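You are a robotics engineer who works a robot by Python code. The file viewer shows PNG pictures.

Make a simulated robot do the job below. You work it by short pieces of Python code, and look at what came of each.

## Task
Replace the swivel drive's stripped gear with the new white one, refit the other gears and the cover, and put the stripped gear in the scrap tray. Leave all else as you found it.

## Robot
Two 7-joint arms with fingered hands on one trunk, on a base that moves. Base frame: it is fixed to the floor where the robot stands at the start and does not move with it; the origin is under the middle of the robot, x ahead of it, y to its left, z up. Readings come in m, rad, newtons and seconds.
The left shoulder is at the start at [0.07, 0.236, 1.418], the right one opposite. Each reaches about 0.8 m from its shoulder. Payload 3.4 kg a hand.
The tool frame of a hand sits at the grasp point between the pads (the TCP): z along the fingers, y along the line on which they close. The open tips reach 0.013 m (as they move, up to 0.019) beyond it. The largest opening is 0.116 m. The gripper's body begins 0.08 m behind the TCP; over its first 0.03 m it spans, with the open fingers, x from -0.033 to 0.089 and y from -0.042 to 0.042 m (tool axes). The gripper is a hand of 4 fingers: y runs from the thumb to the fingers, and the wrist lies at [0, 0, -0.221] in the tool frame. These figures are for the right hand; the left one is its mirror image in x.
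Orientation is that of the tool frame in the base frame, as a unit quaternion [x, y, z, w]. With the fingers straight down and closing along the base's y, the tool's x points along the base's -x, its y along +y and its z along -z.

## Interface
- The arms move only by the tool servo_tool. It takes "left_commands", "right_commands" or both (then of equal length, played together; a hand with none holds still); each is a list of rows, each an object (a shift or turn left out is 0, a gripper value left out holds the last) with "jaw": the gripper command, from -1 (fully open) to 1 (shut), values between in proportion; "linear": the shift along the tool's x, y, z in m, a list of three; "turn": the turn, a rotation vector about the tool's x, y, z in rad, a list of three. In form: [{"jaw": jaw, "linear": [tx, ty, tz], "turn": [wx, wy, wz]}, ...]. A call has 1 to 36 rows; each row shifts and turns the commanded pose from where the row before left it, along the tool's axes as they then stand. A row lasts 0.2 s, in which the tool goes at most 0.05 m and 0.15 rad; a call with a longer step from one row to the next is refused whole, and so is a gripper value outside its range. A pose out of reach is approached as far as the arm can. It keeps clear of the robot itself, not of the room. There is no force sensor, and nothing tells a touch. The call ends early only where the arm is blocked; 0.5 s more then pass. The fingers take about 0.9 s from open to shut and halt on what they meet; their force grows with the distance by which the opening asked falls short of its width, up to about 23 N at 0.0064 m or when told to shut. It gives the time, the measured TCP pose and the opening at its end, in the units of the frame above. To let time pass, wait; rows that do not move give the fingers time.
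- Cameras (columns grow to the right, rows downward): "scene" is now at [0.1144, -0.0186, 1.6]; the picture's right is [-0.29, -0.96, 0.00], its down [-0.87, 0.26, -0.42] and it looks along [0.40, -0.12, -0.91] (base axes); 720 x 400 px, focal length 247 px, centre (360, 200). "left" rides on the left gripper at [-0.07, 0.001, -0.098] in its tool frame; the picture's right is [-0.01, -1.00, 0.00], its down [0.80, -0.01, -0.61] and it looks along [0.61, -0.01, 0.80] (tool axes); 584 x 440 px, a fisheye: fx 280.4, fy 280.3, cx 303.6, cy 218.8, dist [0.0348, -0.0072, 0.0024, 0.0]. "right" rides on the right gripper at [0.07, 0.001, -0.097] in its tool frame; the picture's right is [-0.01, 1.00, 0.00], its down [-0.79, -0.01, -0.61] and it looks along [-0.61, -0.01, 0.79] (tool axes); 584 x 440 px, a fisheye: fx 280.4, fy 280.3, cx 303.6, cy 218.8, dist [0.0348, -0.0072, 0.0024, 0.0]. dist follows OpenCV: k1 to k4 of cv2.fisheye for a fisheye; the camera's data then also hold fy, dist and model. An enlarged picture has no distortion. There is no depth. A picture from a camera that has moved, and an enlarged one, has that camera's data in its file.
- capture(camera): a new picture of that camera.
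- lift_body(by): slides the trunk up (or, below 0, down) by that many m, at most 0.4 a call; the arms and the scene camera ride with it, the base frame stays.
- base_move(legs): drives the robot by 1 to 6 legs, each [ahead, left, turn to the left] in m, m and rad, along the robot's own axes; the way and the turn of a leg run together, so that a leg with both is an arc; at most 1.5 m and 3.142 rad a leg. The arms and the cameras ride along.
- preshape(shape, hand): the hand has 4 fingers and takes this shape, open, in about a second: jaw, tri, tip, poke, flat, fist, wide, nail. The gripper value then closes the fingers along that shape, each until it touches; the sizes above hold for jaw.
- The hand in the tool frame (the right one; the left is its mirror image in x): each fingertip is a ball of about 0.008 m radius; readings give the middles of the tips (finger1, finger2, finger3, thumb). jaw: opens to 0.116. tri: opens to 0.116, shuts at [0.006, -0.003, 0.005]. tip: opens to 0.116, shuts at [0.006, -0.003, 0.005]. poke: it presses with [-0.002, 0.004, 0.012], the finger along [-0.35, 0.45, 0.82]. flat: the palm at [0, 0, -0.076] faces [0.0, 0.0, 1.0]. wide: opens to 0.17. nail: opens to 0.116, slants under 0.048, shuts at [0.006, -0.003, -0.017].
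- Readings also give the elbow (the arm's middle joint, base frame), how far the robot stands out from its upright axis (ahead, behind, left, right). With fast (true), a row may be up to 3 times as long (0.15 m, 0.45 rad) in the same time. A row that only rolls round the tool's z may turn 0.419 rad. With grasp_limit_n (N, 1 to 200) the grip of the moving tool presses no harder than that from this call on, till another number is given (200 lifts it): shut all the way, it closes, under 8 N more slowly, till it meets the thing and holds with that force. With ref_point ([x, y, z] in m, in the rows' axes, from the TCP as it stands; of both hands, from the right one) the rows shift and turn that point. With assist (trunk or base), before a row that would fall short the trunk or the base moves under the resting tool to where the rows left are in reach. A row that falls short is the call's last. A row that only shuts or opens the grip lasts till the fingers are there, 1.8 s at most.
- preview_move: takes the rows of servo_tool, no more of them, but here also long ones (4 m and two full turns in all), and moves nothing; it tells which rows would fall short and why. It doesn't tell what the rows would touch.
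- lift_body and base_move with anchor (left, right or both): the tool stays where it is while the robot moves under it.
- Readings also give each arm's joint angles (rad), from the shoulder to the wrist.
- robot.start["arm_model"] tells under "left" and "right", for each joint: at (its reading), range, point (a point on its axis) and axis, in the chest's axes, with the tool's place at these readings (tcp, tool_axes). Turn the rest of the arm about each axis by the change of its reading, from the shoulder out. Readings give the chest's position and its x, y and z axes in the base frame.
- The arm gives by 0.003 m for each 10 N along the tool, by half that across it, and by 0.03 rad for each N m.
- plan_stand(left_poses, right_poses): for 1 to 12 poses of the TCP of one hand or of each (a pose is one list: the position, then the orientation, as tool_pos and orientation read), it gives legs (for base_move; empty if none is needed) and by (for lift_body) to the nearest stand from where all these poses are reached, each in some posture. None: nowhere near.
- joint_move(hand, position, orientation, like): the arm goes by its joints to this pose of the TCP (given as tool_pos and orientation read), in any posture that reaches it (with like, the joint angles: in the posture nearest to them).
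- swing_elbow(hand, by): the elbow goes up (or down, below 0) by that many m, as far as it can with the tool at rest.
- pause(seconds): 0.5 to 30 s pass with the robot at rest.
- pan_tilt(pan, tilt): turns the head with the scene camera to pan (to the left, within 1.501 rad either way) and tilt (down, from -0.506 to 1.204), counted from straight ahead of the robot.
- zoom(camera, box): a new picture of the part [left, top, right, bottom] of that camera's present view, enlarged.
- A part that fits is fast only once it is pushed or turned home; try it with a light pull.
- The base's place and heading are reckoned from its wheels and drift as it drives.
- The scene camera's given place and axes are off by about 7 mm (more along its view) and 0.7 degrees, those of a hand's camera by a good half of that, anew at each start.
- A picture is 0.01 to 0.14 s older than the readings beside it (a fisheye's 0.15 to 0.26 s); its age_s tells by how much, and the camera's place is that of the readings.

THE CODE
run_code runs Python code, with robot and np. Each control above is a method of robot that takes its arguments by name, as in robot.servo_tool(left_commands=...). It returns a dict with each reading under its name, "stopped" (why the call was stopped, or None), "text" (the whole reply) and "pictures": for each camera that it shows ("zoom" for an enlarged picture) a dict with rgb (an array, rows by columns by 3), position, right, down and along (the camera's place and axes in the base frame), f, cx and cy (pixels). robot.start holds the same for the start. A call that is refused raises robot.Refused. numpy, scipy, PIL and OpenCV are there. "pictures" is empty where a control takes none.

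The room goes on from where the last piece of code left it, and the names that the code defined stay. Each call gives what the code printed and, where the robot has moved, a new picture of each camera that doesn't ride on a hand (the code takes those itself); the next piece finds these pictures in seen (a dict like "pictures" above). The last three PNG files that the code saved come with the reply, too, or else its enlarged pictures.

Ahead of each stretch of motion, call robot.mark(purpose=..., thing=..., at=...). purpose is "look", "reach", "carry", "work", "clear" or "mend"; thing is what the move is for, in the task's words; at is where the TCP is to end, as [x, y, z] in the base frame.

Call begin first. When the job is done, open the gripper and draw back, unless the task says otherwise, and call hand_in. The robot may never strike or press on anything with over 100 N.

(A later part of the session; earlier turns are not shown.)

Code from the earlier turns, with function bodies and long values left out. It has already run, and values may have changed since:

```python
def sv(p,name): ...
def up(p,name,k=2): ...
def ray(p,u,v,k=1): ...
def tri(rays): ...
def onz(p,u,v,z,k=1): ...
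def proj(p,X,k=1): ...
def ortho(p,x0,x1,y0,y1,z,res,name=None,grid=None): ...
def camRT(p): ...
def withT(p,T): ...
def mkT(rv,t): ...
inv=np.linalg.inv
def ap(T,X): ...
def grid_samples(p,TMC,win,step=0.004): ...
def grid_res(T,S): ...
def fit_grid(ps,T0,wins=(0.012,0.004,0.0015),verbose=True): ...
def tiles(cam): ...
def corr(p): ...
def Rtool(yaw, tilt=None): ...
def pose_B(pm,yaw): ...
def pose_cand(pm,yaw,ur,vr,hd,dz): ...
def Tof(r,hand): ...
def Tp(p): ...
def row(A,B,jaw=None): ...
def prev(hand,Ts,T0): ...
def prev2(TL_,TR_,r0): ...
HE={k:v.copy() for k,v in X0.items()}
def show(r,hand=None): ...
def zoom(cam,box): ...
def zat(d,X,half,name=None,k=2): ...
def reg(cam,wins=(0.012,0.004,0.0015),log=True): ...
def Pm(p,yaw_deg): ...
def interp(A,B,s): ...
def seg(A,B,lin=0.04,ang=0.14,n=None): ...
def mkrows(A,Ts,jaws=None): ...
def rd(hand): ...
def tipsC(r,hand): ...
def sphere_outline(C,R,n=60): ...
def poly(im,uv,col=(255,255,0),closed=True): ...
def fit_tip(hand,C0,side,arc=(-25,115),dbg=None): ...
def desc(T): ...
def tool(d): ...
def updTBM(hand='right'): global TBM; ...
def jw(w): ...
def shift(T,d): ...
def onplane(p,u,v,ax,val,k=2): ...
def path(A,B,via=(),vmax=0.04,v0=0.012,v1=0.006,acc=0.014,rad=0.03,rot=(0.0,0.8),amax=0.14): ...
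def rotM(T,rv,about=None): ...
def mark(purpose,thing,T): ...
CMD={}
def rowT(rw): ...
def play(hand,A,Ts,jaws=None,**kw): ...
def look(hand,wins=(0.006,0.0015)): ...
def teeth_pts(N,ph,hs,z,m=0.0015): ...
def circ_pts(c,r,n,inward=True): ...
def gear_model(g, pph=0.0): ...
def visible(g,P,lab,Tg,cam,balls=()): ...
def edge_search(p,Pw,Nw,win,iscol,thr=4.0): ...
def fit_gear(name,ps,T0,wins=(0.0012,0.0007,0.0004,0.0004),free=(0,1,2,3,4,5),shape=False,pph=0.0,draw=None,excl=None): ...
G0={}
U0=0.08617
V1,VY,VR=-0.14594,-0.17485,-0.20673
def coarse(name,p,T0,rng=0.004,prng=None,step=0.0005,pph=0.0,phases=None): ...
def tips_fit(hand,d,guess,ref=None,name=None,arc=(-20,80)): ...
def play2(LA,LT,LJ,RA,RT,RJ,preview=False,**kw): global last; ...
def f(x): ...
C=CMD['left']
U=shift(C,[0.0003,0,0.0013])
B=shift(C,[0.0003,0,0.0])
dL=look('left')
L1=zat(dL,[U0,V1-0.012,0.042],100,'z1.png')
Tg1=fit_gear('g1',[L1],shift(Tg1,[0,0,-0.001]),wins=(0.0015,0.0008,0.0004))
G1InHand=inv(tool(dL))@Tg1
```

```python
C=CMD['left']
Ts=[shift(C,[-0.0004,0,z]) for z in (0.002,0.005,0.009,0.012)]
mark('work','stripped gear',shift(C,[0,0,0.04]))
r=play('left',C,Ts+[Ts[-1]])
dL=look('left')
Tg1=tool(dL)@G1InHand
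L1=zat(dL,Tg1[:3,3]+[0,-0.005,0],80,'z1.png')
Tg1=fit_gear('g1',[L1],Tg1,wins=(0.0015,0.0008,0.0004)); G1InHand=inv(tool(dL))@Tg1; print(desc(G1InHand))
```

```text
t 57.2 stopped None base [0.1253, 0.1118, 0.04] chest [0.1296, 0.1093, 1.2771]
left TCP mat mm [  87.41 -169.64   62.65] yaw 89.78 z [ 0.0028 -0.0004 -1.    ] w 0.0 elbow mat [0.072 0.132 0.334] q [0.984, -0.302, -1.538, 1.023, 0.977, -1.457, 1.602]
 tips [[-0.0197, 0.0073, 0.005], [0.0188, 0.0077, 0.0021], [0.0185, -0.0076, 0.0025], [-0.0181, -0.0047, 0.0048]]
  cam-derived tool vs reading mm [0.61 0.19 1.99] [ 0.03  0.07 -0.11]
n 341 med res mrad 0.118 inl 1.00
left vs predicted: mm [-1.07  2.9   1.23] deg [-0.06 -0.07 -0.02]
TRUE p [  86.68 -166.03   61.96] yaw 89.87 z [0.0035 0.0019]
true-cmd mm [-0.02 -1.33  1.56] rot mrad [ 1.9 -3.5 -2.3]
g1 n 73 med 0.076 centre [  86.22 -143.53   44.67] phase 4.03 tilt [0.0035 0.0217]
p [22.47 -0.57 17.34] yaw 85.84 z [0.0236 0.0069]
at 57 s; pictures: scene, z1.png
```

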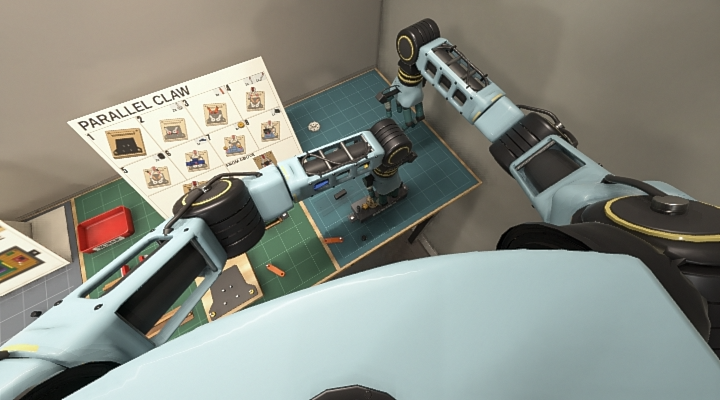

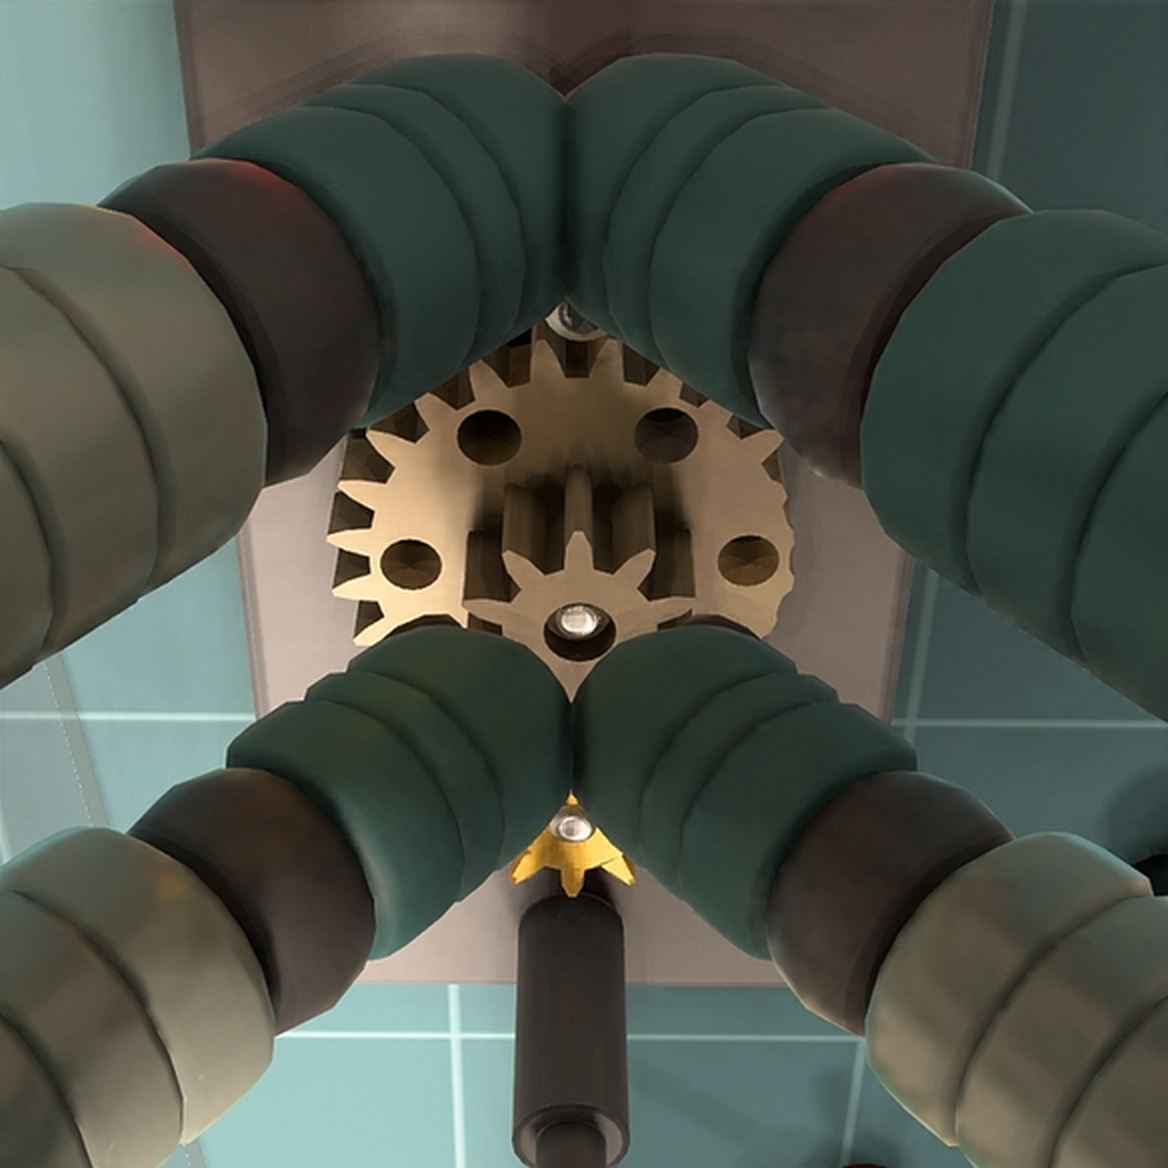

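```python
C=CMD['left']; B=Pm([U0,V1,0.072],90)
mark('mend','stripped gear',B)
Ts=[shift(C,[0,0.001,0.008]),interp(shift(C,[0,0,0.012]),B,0.6),B]
r=play('left',C,Ts,[None,jw(0.025),jw(0.05)])
r=robot.preshape(shape='nail',hand='left'); last=r; show(r,'left'); print(r['left_fingertips'])
C=CMD['left']
r=play('left',C,[C,C,C],[jw(0.032),None,None])
dL=look('left'); sv(dL['p'],'z2.png')
L1=zat(dL,[U0,V1,0.07],100,'z1.png')
dR=reg('right',log=False); sv(dR['p'],'z3.png')
```

```text
t 58.4 stopped None base [0.1253, 0.1118, 0.04] chest [0.1295, 0.1094, 1.2771]
left TCP mat mm [  85.39 -148.48   74.15] yaw 89.78 z [ 0.0056 -0.0008 -1.    ] w 0.0487 elbow mat [0.082 0.157 0.329] q [0.988, -0.202, -1.525, 1.196, 0.976, -1.51, 1.655]
 tips [[-0.0192, 0.0324, 0.0054], [0.0195, 0.033, 0.0051], [0.0187, -0.0315, 0.0046], [-0.0191, -0.0328, 0.0041]]
t 59.3 stopped None base [0.1253, 0.1118, 0.04] chest [0.1296, 0.1095, 1.2771]
left TCP mat mm [  85.44 -148.29   74.15] yaw 89.78 z [ 0.0032  0.0024 -1.    ] w 0.1146 elbow mat [0.082 0.157 0.329] q [0.988, -0.204, -1.525, 1.194, 0.976, -1.51, 1.655]
[[-0.019, 0.0641, 0.0057], [0.0189, 0.0642, 0.0052], [0.0178, -0.065, 0.0046], [-0.0193, -0.065, 0.0047]]
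t 61.7 stopped None base [0.1253, 0.1118, 0.04] chest [0.1296, 0.1095, 1.2771]
left TCP mat mm [  85.44 -148.29   74.15] yaw 89.78 z [ 0.0032  0.0024 -1.    ] w 0.0319 elbow mat [0.082 0.157 0.329] q [0.988, -0.204, -1.525, 1.194, 0.976, -1.51, 1.655]
 tips [[-0.0193, 0.0241, -0.0177], [0.0184, 0.0238, -0.018], [0.0184, -0.0241, -0.0173], [-0.0184, -0.024, -0.0164]]
  cam-derived tool vs reading mm [0.33 2.   1.21] [ 0.01 -0.02 -0.05]
n 355 med res mrad 0.142 inl 1.00
left vs predicted: mm [-1.62  2.35  0.44] deg [-0.05  0.08  0.  ]
TRUE p [  85.67 -145.52   73.45] yaw 89.88 z [0.0019 0.0029]
true-cmd mm [-0.5   0.42  1.45] rot mrad [ 2.9 -1.9 -2.2]
  cam-derived tool vs reading mm [ 1.05  1.55 -2.22] [ 0.02 -0.13  0.14]
n 733 med res mrad 0.129 inl 1.00
right vs predicted: mm [-1.27 -1.02 -1.23] deg [ 0.05 -0.01 -0.05]
at 62 s; pictures: scene, z2.png, z1.png, z3.png
```

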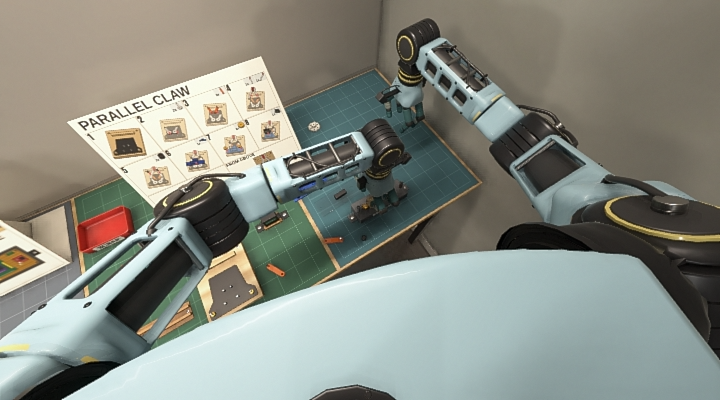

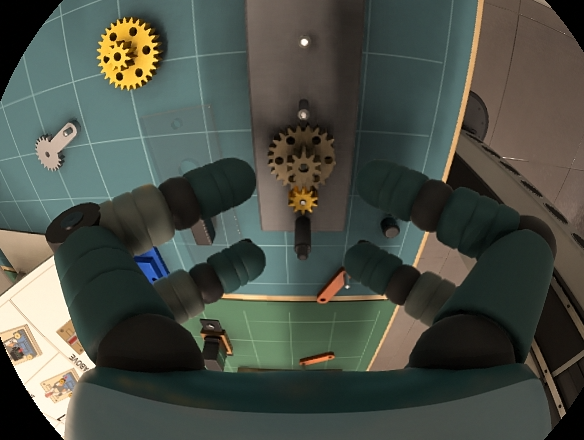

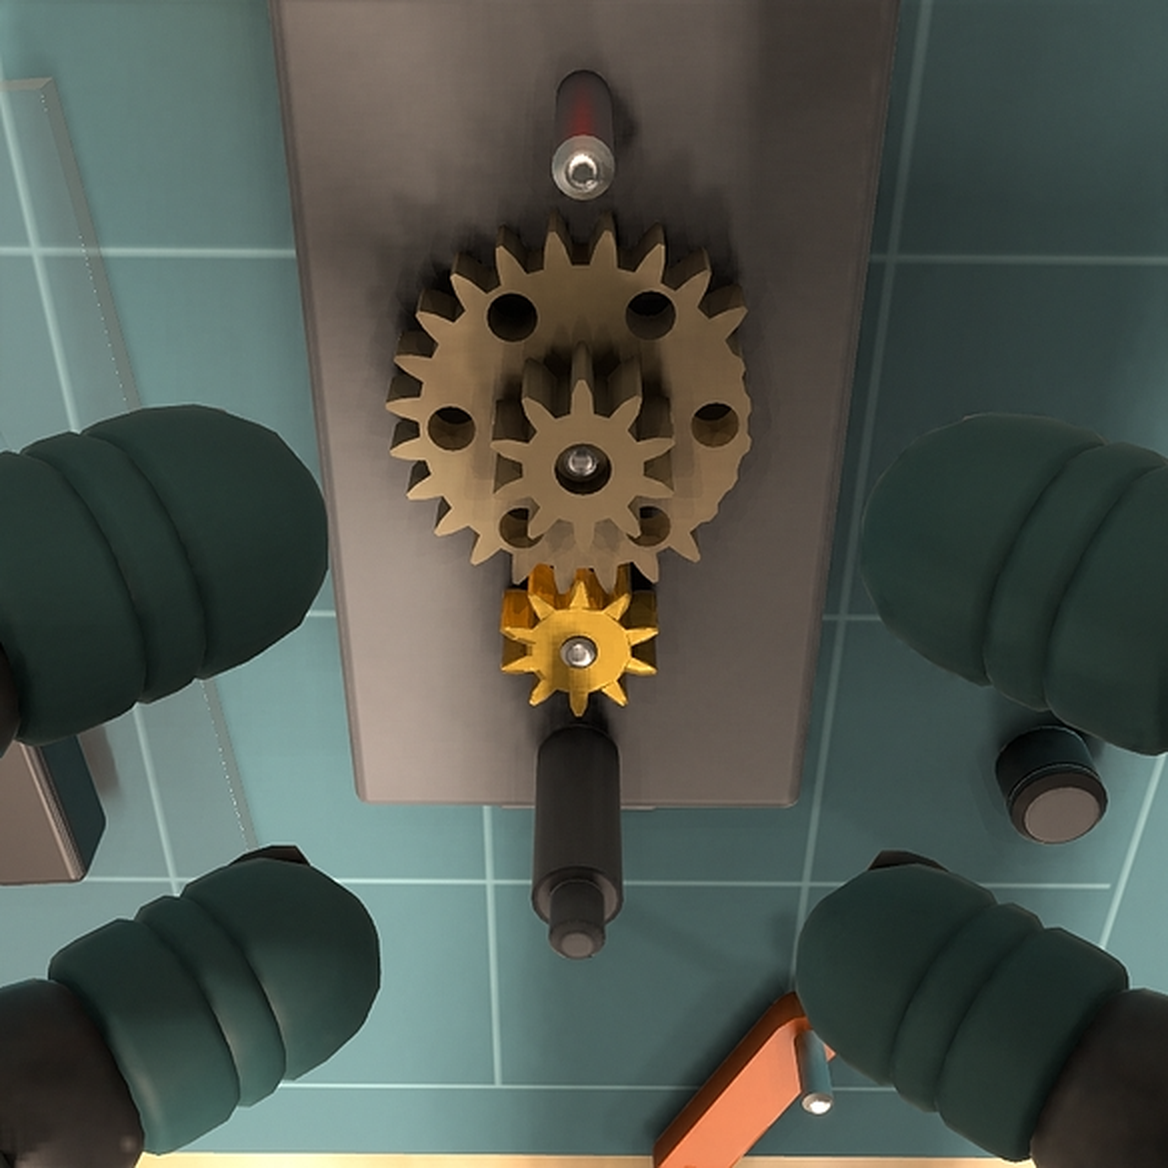

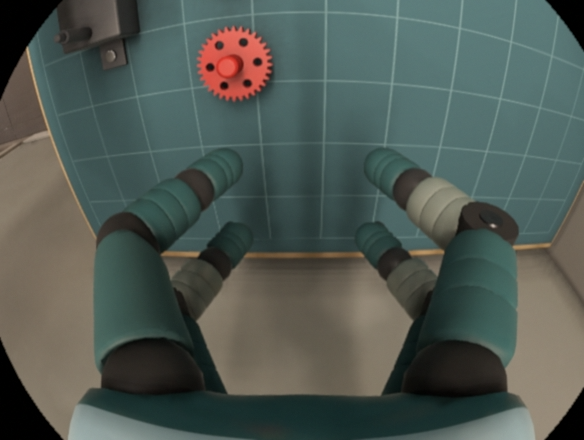

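```python
tp=tips_fit('left',dL,np.array(last['left_fingertips']),None,None,arc=(-45,45))
N1=withT(zoom('left',[200,215,290,305]),HE['left']); up(N1,'z1.png')
dS=reg('scene'); N2=zat(dS,[U0,V1,0.09],14,'z2.png')
print(desc(tool(dL)))
L1t=withT(L1,HE['left'])
for uv in((308,862),(296,847),(262,846),(231,862)):
    print(uv,[np.round(onz(L1t,*uv,z,2)*1000,1) for z in(-0.009,-0.008)])
```

```text
0 tool [-19.2  24.2 -18.4] on plane [-19.3  24.2 -18.6]  0.45
1 tool [ 16.1  23.4 -20.4] on plane [ 18.4  24.  -18.2]  0.34
2 tool [ 16.7 -23.6 -20. ] on plane [ 18.4 -24.2 -18.4]  0.33
3 tool [-10.6 -26.2  -0.8] on plane [-18.4 -22.2 -14.8]  1.64
n 1052 med res mrad 0.055 inl 1.00
scene vs predicted: mm [-0.03 -0.28  0.33] deg [-0.02 -0.02  0.01]
p [  85.67 -145.52   73.45] yaw 89.88 z [0.0019 0.0029]
(308, 862) [array([16.1, 22.5, -9. ]), array([17. , 22.7, -8. ])]
(296, 847) [array([14.4, 23.3, -9. ]), array([15.3, 23.5, -8. ])]
(262, 846) [array([14.4, 26. , -9. ]), array([15.2, 26.3, -8. ])]
(231, 862) [array([16.1, 28.7, -9. ]), array([17., 29., -8.])]
at 62 s; pictures: z1.png, z2.png
```

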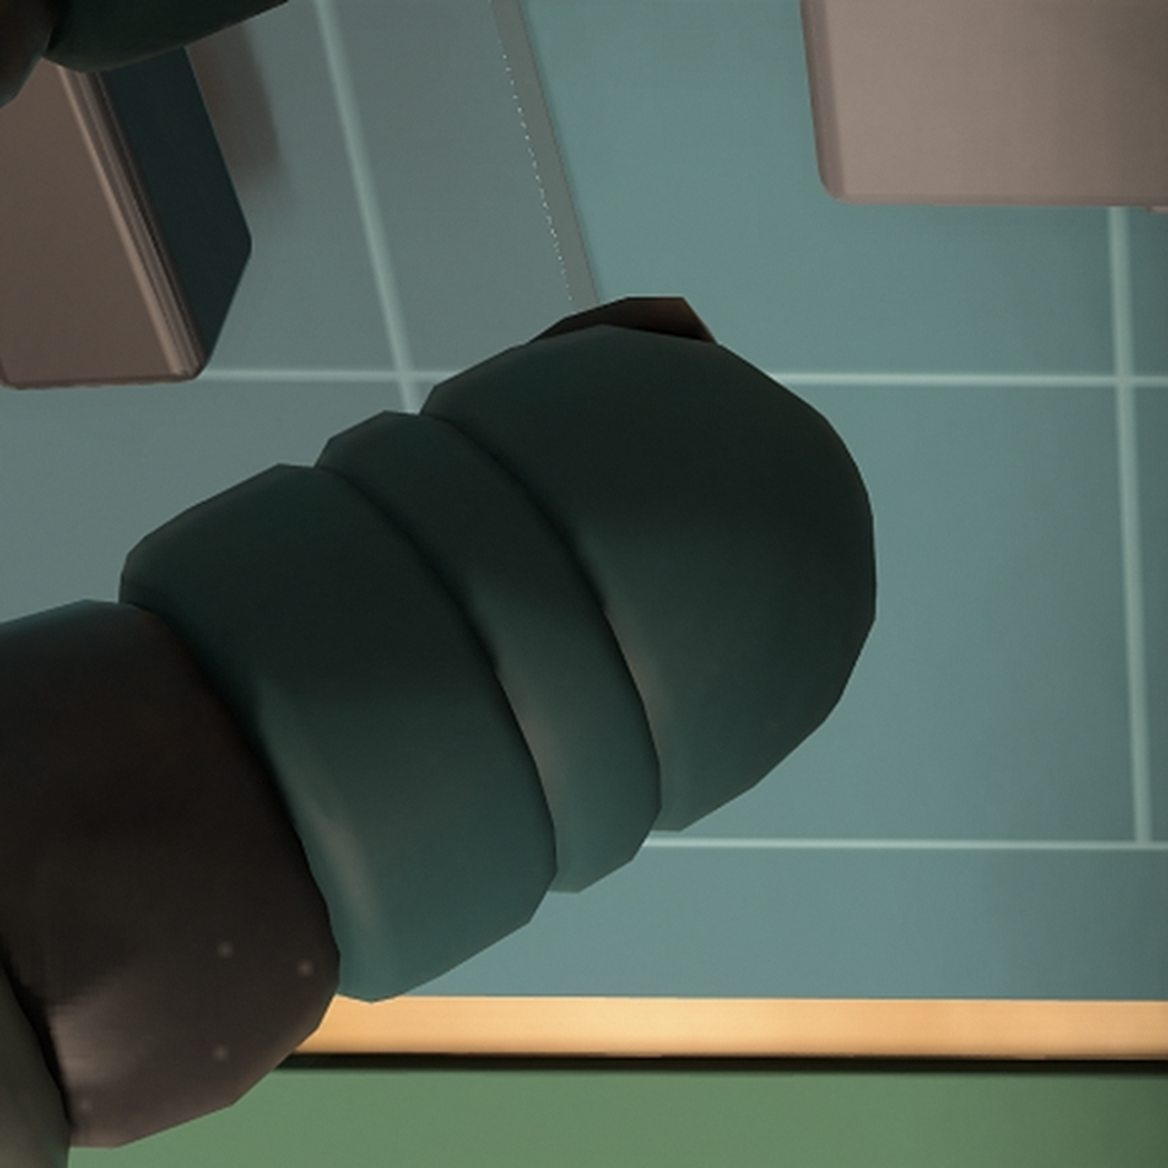

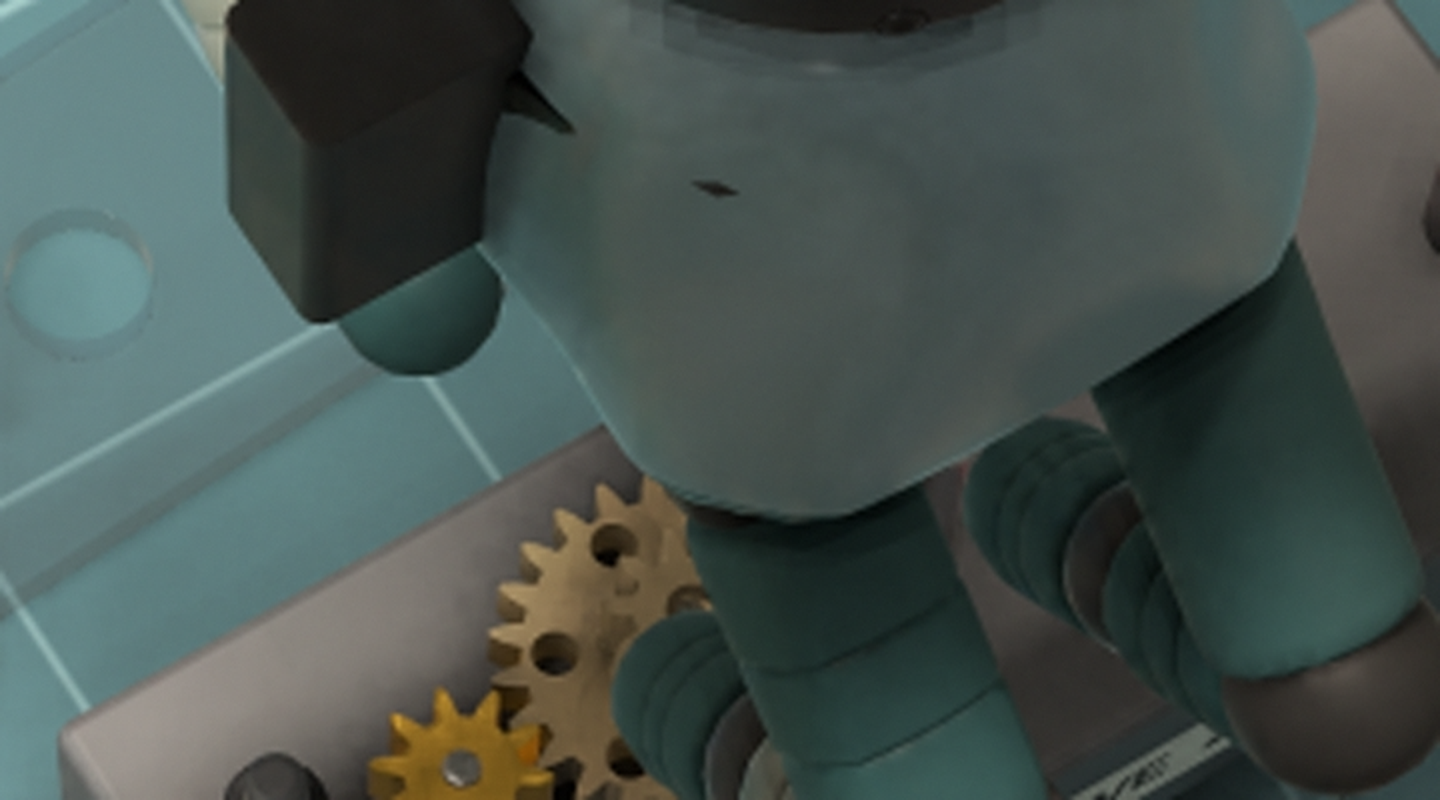

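```python
Tg1=fit_gear('g1',[zat(dL,[U0,V1,0.04],60)],G0['g1']@mkT([0,0,0.02],[0,0,0]),wins=(0.001,0.0006,0.0004))
T=tool(dL); CMD['left']=T.copy()
r=robot.preshape(shape='tip',hand='left'); last=r
B=Pm([U0,V1-0.0189,0.0505],90)
mark('mend','stripped gear',B)
Ts=[interp(T,shift(B,[0,0,0.018]),0.5),shift(B,[0,0,0.018]),shift(B,[0,0,0.016]),shift(B,[0,0,0.008]),shift(B,[0,0,0.003]),B,B,B,B]
r=play('left',T,Ts,[jw(0.06),jw(0.03),jw(0.021),None,None,None,None,None,None],grasp_limit_n=200)
dL=look('left')
L1=zat(dL,[U0,V1-0.005,0.042],80,'z1.png')
Tg1=fit_gear('g1',[L1],Tg1,wins=(0.001,0.0006,0.0004)); print(desc(inv(tool(dL))@Tg1))
```

```text
g1 n 445 med 0.022 centre [  86.06 -145.89   36.81] phase 1.36 tilt [0.0015 0.0014]
t 64.8 stopped None base [0.1253, 0.1118, 0.04] chest [0.1296, 0.1094, 1.2771]
left TCP mat mm [  87.22 -165.73   49.95] yaw 90.35 z [-0.0048 -0.0036 -1.    ] w 0.0207 elbow mat [0.067 0.133 0.331] q [0.955, -0.304, -1.534, 0.997, 0.958, -1.435, 1.588]
 tips [[-0.0191, 0.0166, 0.0037], [0.019, 0.0167, 0.0044], [0.0192, -0.0169, 0.0038], [-0.0193, -0.0178, 0.0042]]
  cam-derived tool vs reading mm [-0.6   0.29  1.1 ] [ 0.01 -0.01 -0.06]
n 310 med res mrad 0.151 inl 1.00
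left vs predicted: mm [-0.94  1.58  0.92] deg [-0.11 -0.06  0.03]
TRUE p [  86.69 -164.57   49.88] yaw 90.35 z [-0.0045 -0.002 ]
true-cmd mm [ 0.52  0.27 -0.62] rot mrad [-2.   4.5  6.1]
g1 n 254 med 0.024 centre [  86.06 -145.93   36.88] phase 1.35 tilt [0.0022 0.0026]
p [18.67 -0.46 12.97] yaw 89.00 z [ 0.0006 -0.0023]
at 65 s; pictures: scene, z1.png
```

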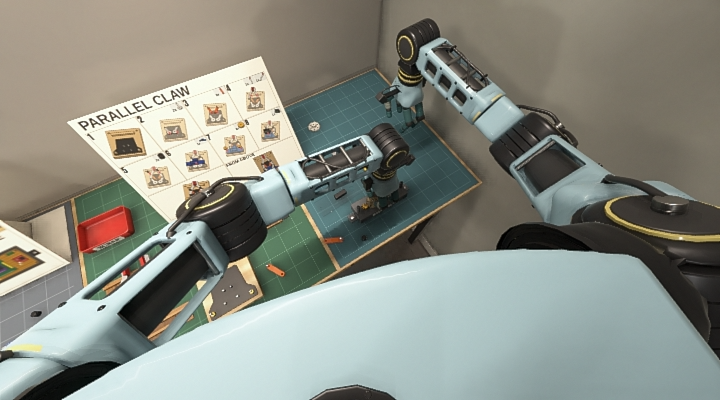

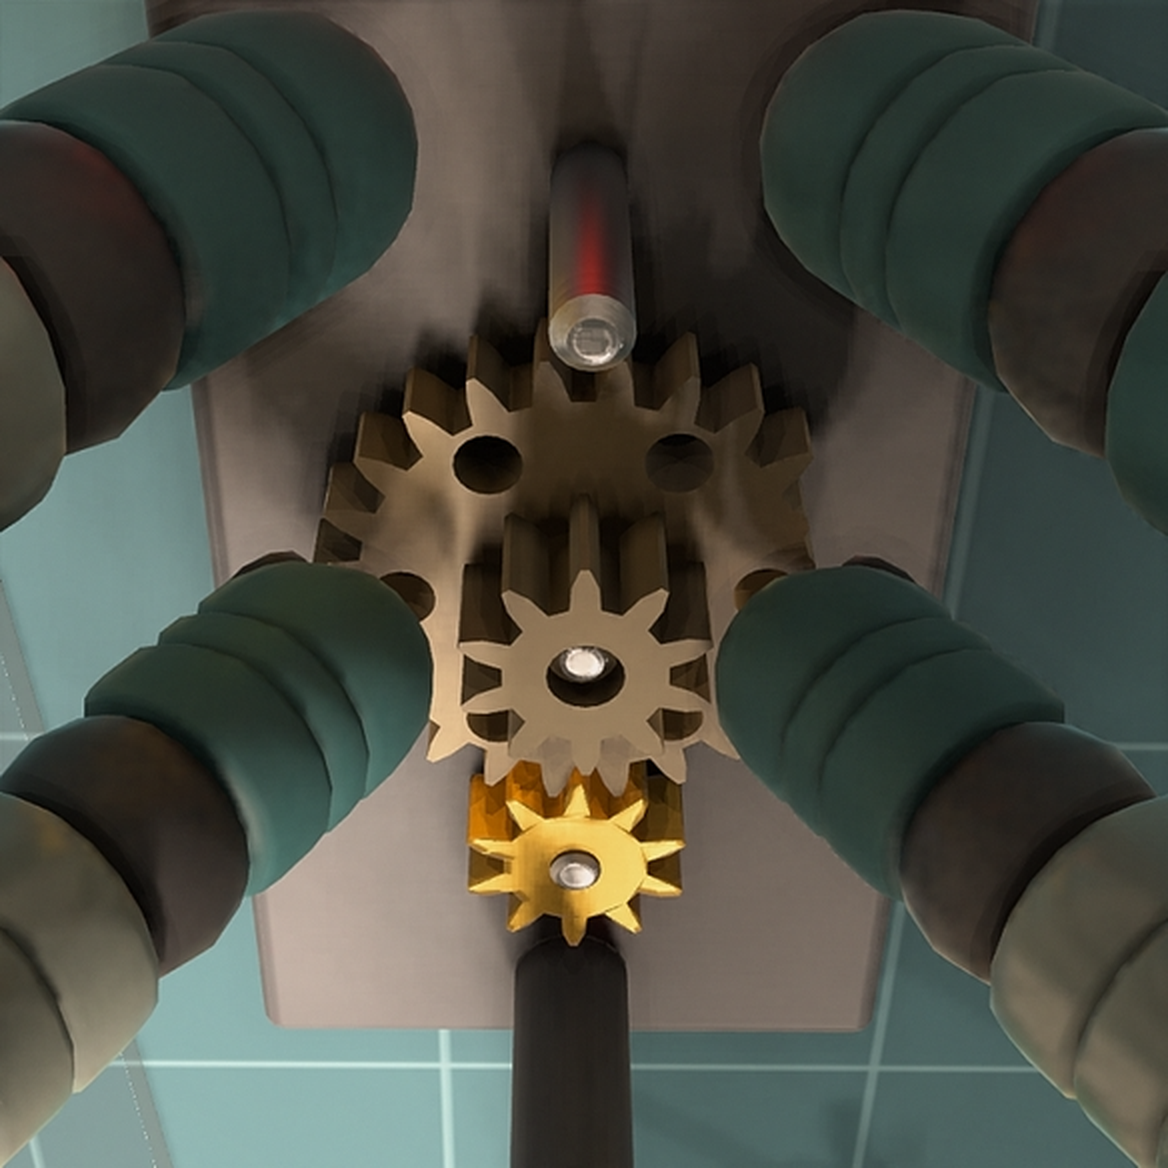

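```python
C=CMD['left']; B0=shift(C,[-0.0005,-0.0002,0]); B=shift(B0,[0,0,-0.0022])
r=play('left',C,[B0,B0,shift(B0,[0,0,-0.001]),B,B,B,B,B],[None,1.0]+[None]*6,grasp_limit_n=3)
dL=look('left')
L1=zat(dL,[U0,V1-0.005,0.042],80,'z1.png')
Tg1=fit_gear('g1',[L1],Tg1,wins=(0.001,0.0006,0.0004)); G1InHand=inv(tool(dL))@Tg1; print(desc(G1InHand))
```

```text
t 67.3 stopped None base [0.1253, 0.1118, 0.04] chest [0.1288, 0.108, 1.2779]
left TCP mat mm [  86.27 -167.53   48.65] yaw 90.35 z [-0.0044 -0.0008 -1.    ] w 0.0026 elbow mat [0.063 0.137 0.329] q [0.953, -0.311, -1.534, 0.981, 0.956, -1.431, 1.585]
 tips [[-0.0182, 0.0082, 0.0044], [0.0195, 0.0142, 0.0038], [0.0192, -0.0146, 0.0047], [-0.0191, -0.0046, 0.0044]]
  cam-derived tool vs reading mm [-0.41  1.7   0.23] [ 0.06 -0.12 -0.01]
n 333 med res mrad 0.117 inl 1.00
left vs predicted: mm [-1.6   2.51 -0.13] deg [-0.15 -0.04 -0.07]
TRUE p [  86.46 -165.17   48.45] yaw 90.39 z [-0.0042 -0.0002]
true-cmd mm [ 0.79 -0.13  0.15] rot mrad [-0.2  4.2  6.8]
g1 n 190 med 0.025 centre [  86.36 -146.14   37.02] phase -2.09 tilt [0.005  0.0009]
p [19.03  0.08 11.43] yaw 92.48 z [0.0006 0.0008]
at 67 s; pictures: scene, z1.png
```

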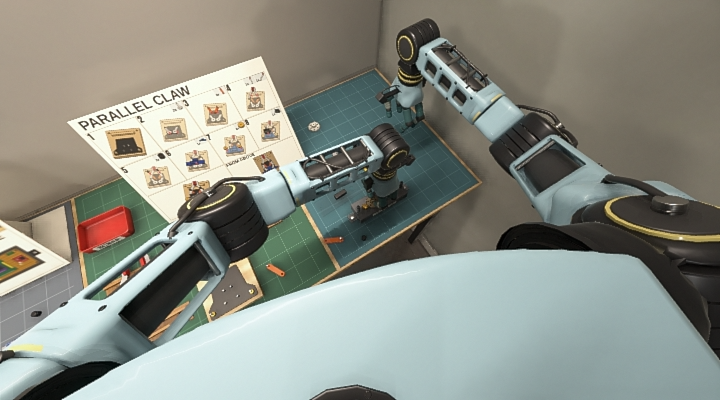

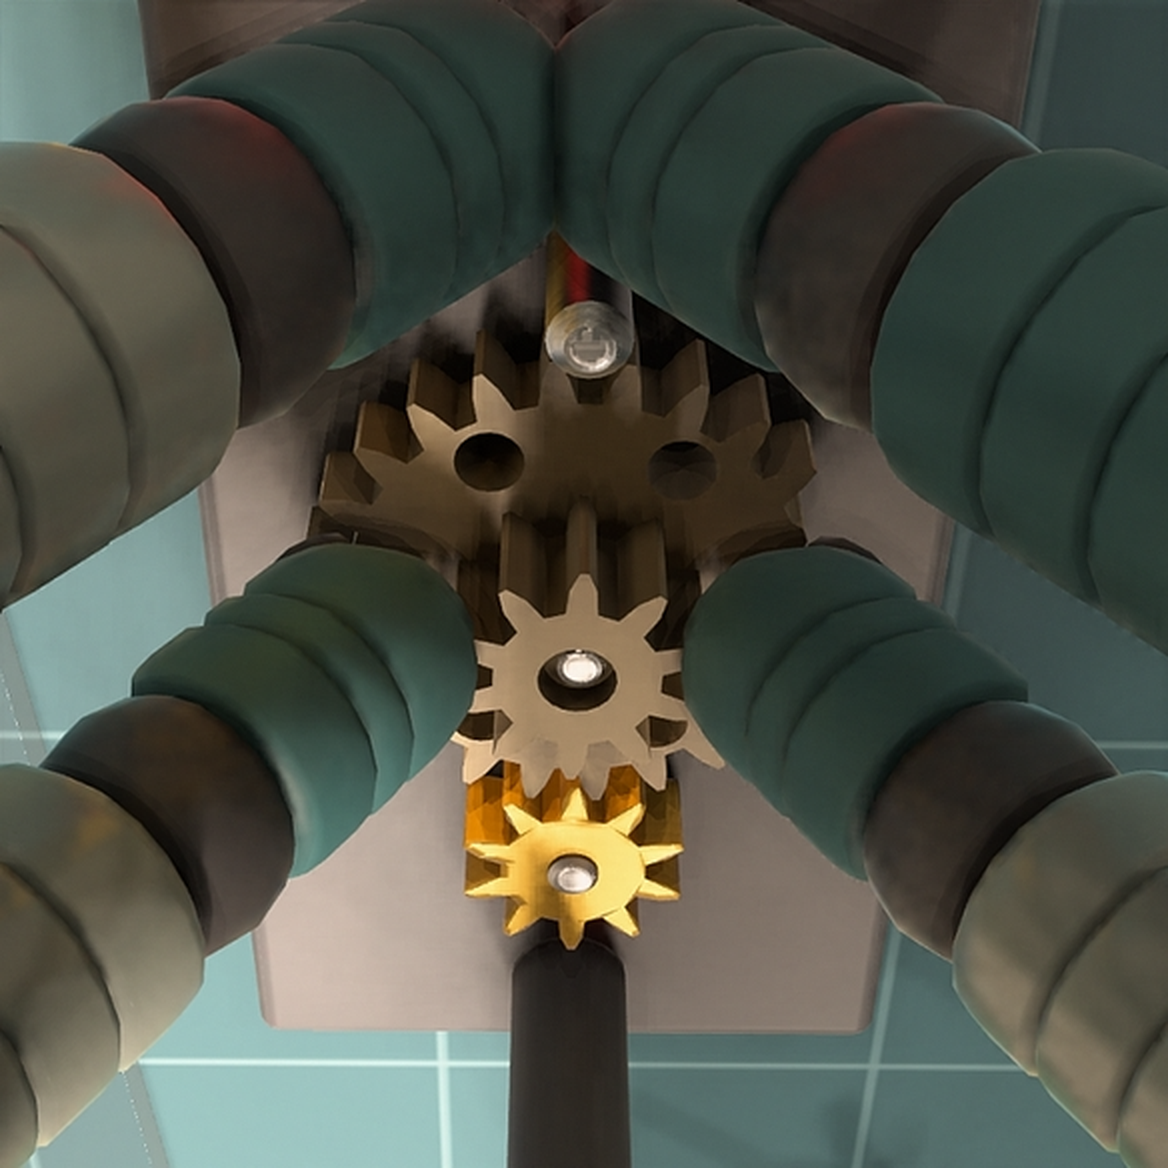

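```python
mark('work','stripped gear',shift(CMD['left'],[0,0,0.025]))
r=robot.lift_body(by=0.025); last=r; show(r); print(r['left_fingertips'])
for h_ in CMD: CMD[h_]=shift(CMD[h_],[0,0,0.025])
dL=look('left')
Tg1=tool(dL)@G1InHand
L1=zat(dL,Tg1[:3,3]+[0,-0.005,0],80,'z1.png')
Tg1=fit_gear('g1',[L1],Tg1,wins=(0.0015,0.0008,0.0004)); G1InHand=inv(tool(dL))@Tg1; print(desc(G1InHand))
```

```text
t 68.4 stopped None base [0.1254, 0.1118, 0.04] chest [0.1292, 0.1085, 1.3007]
left TCP mat mm [  86.78 -167.58   72.05] yaw 90.35 z [-0.0048 -0.0036 -1.    ] w 0.0016 elbow mat [0.066 0.136 0.352] q [0.965, -0.309, -1.55, 0.986, 0.976, -1.424, 1.592]
right TCP mat mm [ 235.58 -334.59  139.35] yaw 89.94 z [ 0.0012 -0.0016 -1.    ] w 0.0474 elbow mat [-0.074 -0.341  0.351] q [0.827, 0.565, -0.714, 1.227, 0.86, -1.674, 0.098]
[[-0.0182, 0.0082, 0.0044], [0.0184, 0.0091, 0.0031], [0.0194, -0.0092, 0.0027], [-0.0191, -0.0046, 0.0044]]
  cam-derived tool vs reading mm [-0.41 -0.07  1.48] [-0.04  0.01 -0.04]
n 344 med res mrad 0.137 inl 1.00
left vs predicted: mm [-0.85  2.75  0.56] deg [-0.1  -0.05  0.02]
TRUE p [  85.95 -165.08   71.25] yaw 90.34 z [-0.0037 -0.0017]
true-cmd mm [ 0.28 -0.04 -2.05] rot mrad [-1.7  3.7  5.9]
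g1 n 62 med 0.076 centre [  86.26 -145.47   60.4 ] phase -4.99 tilt [-0.0094 -0.1356]
p [19.62  0.46 10.81] yaw 95.33 z [-0.1372 -0.0138]
at 68 s; pictures: scene, z1.png
```

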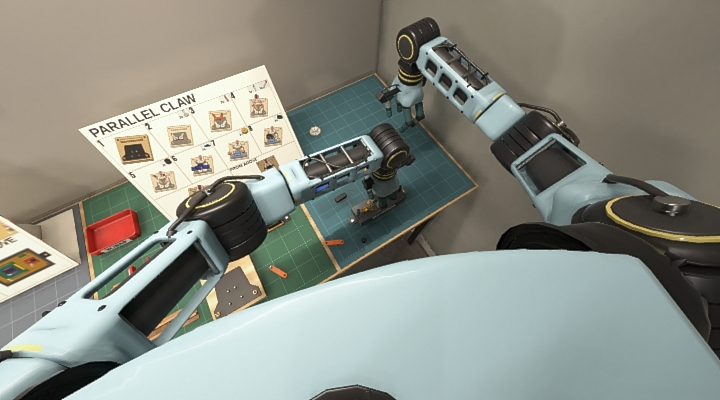

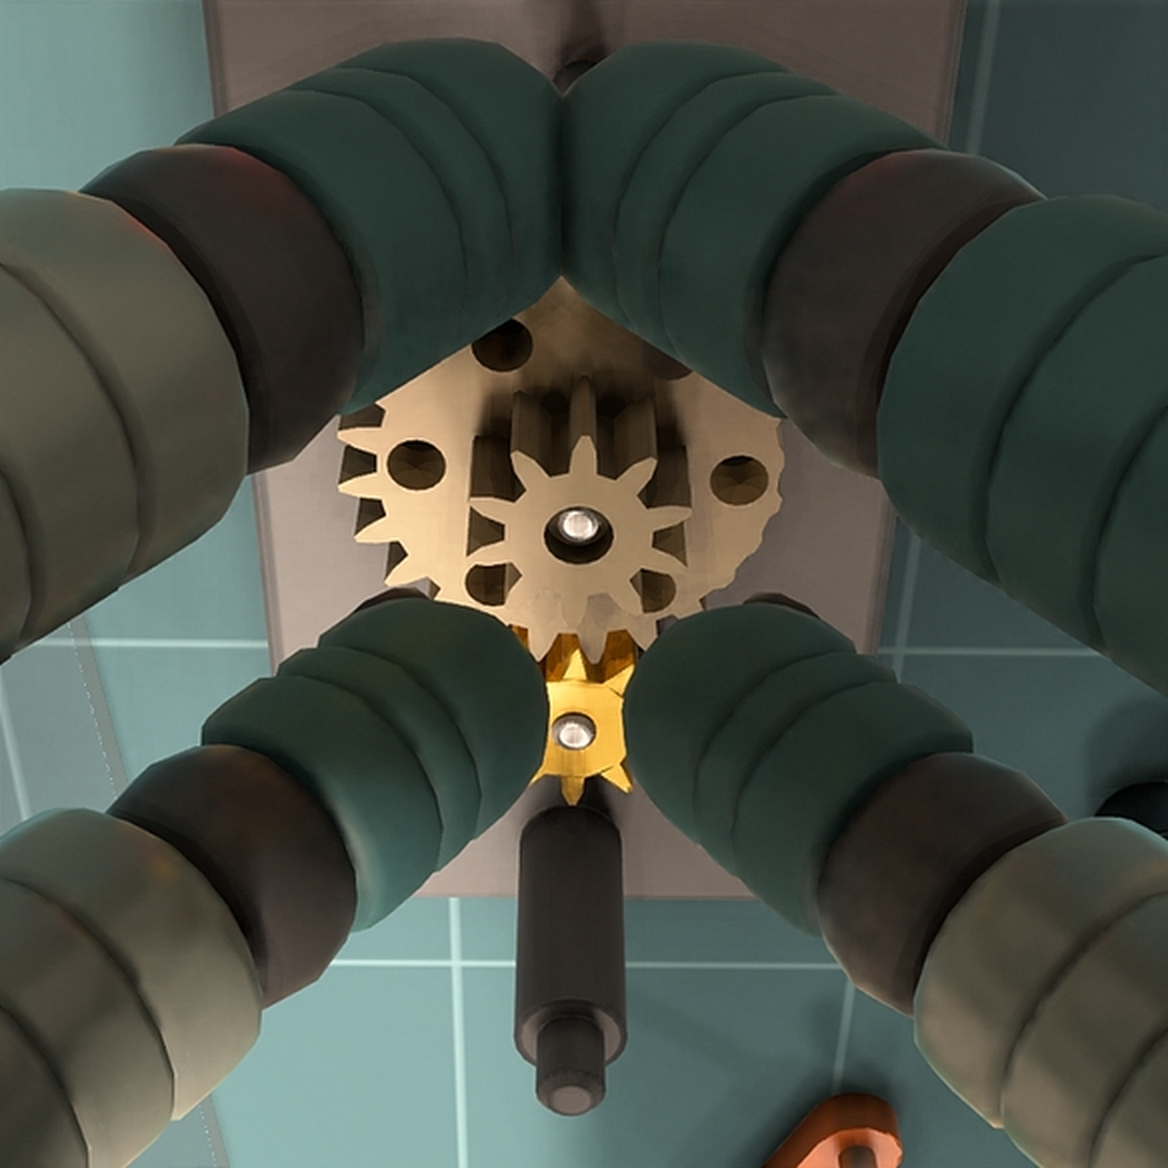

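```python
Tg1=fit_gear('g1',[zat(dL,[U0,V1,0.04],60)],G0['g1']@mkT([0,0,-0.04],[0,0,0]),wins=(0.001,0.0006,0.0004))
C=CMD['left']; off=tool(dL)[:3,3]-C[:3,3]; C=shift(C,off*[1,1,0.6]); CMD['left']=C
r=robot.preshape(shape='nail',hand='left'); last=r
B=Pm([U0,V1,0.0250],90); B=rotM(B,[0.001,-0.003,-0.005])
mark('mend','stripped gear',B)
Ts=[interp(C,shift(B,[0,0,0.038]),0.6),shift(B,[0,0,0.038]),shift(B,[0,0,0.034]),shift(B,[0,0,0.026]),shift(B,[0,0,0.014]),shift(B,[0,0,0.005]),B,B,B,B]
r=play('left',C,Ts,[jw(0.06),jw(0.027)]+[None]*8,grasp_limit_n=200)
dL=look('left')
L1=zat(dL,[U0,V1,0.04],100,'z1.png')
Tg1=fit_gear('g1',[L1],Tg1,wins=(0.001,0.0006,0.0004)); print(desc(inv(tool(dL))@Tg1))
dS=reg('scene'); N2=zat(dS,[U0,V1,0.04],14,'z2.png')
```

```text
g1 n 299 med 0.024 centre [  86.23 -145.88   36.77] phase -2.40 tilt [0.0018 0.0019]
t 71.4 stopped None base [0.1253, 0.1118, 0.04] chest [0.1288, 0.1088, 1.3007]
left TCP mat mm [  88.07 -147.19   25.85] yaw 89.94 z [ 0.002 -0.006 -1.   ] w 0.0257 elbow mat [0.059 0.146 0.334] q [0.887, -0.264, -1.593, 0.965, 0.922, -1.333, 1.564]
 tips [[-0.0194, 0.0218, -0.0172], [0.0189, 0.021, -0.0183], [0.0188, -0.0211, -0.0181], [-0.0192, -0.0211, -0.0168]]
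  cam-derived tool vs reading mm [-0.43  0.19  1.98] [-0.01 -0.02  0.22]
n 220 med res mrad 0.110 inl 1.00
left vs predicted: mm [-1.02  1.86  1.24] deg [-0.08  0.07 -0.07]
TRUE p [  87.11 -145.65   25.2 ] yaw 89.81 z [ 0.0019 -0.0049]
true-cmd mm [0.94 0.29 0.2 ] rot mrad [-5.9  1.1  1.7]
g1 n 353 med 0.024 centre [  86.25 -145.89   36.84] phase -2.42 tilt [0.0023 0.002 ]
p [ -0.3   -0.83 -11.64] yaw 92.23 z [-0.0029  0.0043]
n 1216 med res mrad 0.069 inl 1.00
scene vs predicted: mm [ 0.04 -0.2   0.29] deg [-0.02 -0.02  0.01]
at 71 s; pictures: scene, z1.png, z2.png
```

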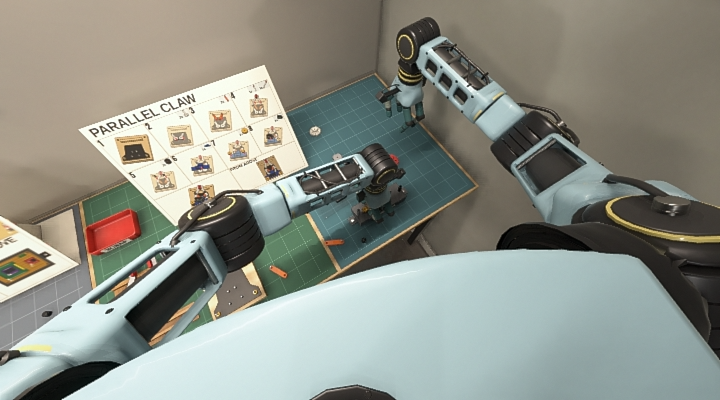

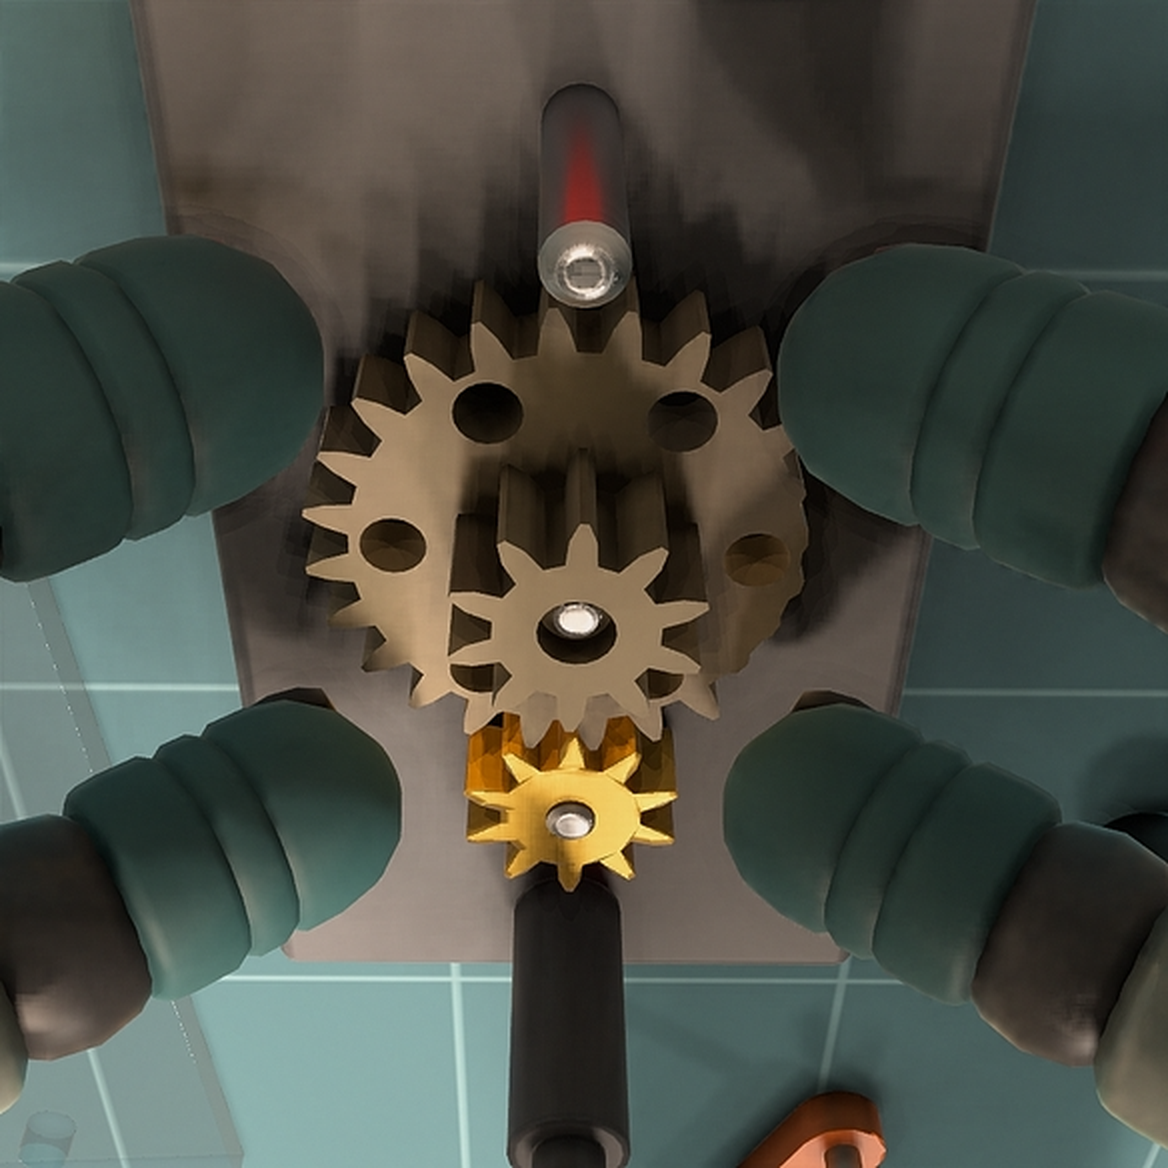

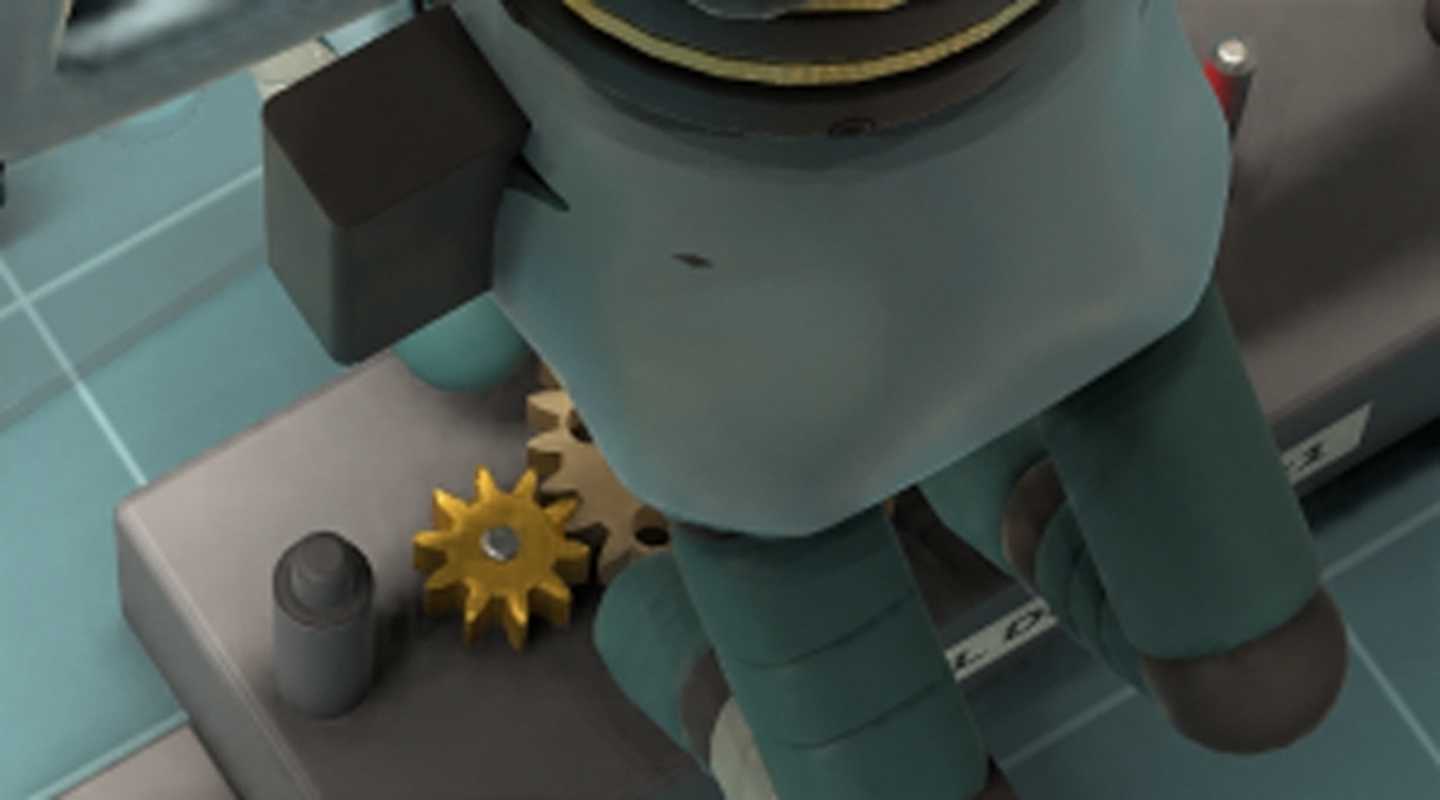

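```python
C=CMD['left']; B=shift(C,[-0.0008,-0.0002,0])
r=play('left',C,[B,B,B,B],[None,1.0,None,None],grasp_limit_n=6)
dL=look('left')
L1=zat(dL,[U0,V1,0.04],100,'z1.png')
Tg1=fit_gear('g1',[L1],Tg1,wins=(0.0015,0.0008,0.0004)); G1InHand=inv(tool(dL))@Tg1; print(desc(G1InHand))
```

```text
t 73.1 stopped None base [0.1253, 0.1118, 0.04] chest [0.1287, 0.1076, 1.3006]
left TCP mat mm [  86.65 -148.44   25.65] yaw 89.94 z [ 0.002 -0.006 -1.   ] w 0.011 elbow mat [0.059 0.146 0.334] q [0.887, -0.264, -1.593, 0.965, 0.922, -1.333, 1.566]
 tips [[-0.0194, 0.0121, -0.0183], [0.0193, 0.0147, -0.0165], [0.0183, -0.0153, -0.0168], [-0.0193, -0.0141, -0.017]]
  cam-derived tool vs reading mm [ 1.14 -0.01  0.76] [0.01 0.08 0.26]
n 251 med res mrad 0.104 inl 1.00
left vs predicted: mm [-0.49  1.52  0.46] deg [-0.01 -0.   -0.14]
TRUE p [  86.19 -145.77   25.35] yaw 89.79 z [ 0.0034 -0.0045]
true-cmd mm [0.82 0.37 0.35] rot mrad [-5.5 -0.4  1.3]
g1 n 212 med 0.023 centre [  86.51 -145.88   36.98] phase 3.32 tilt [0.0037 0.0194]
p [ -0.15   0.36 -11.63] yaw 86.47 z [0.0149 0.007 ]
at 73 s; pictures: scene, z1.png
```

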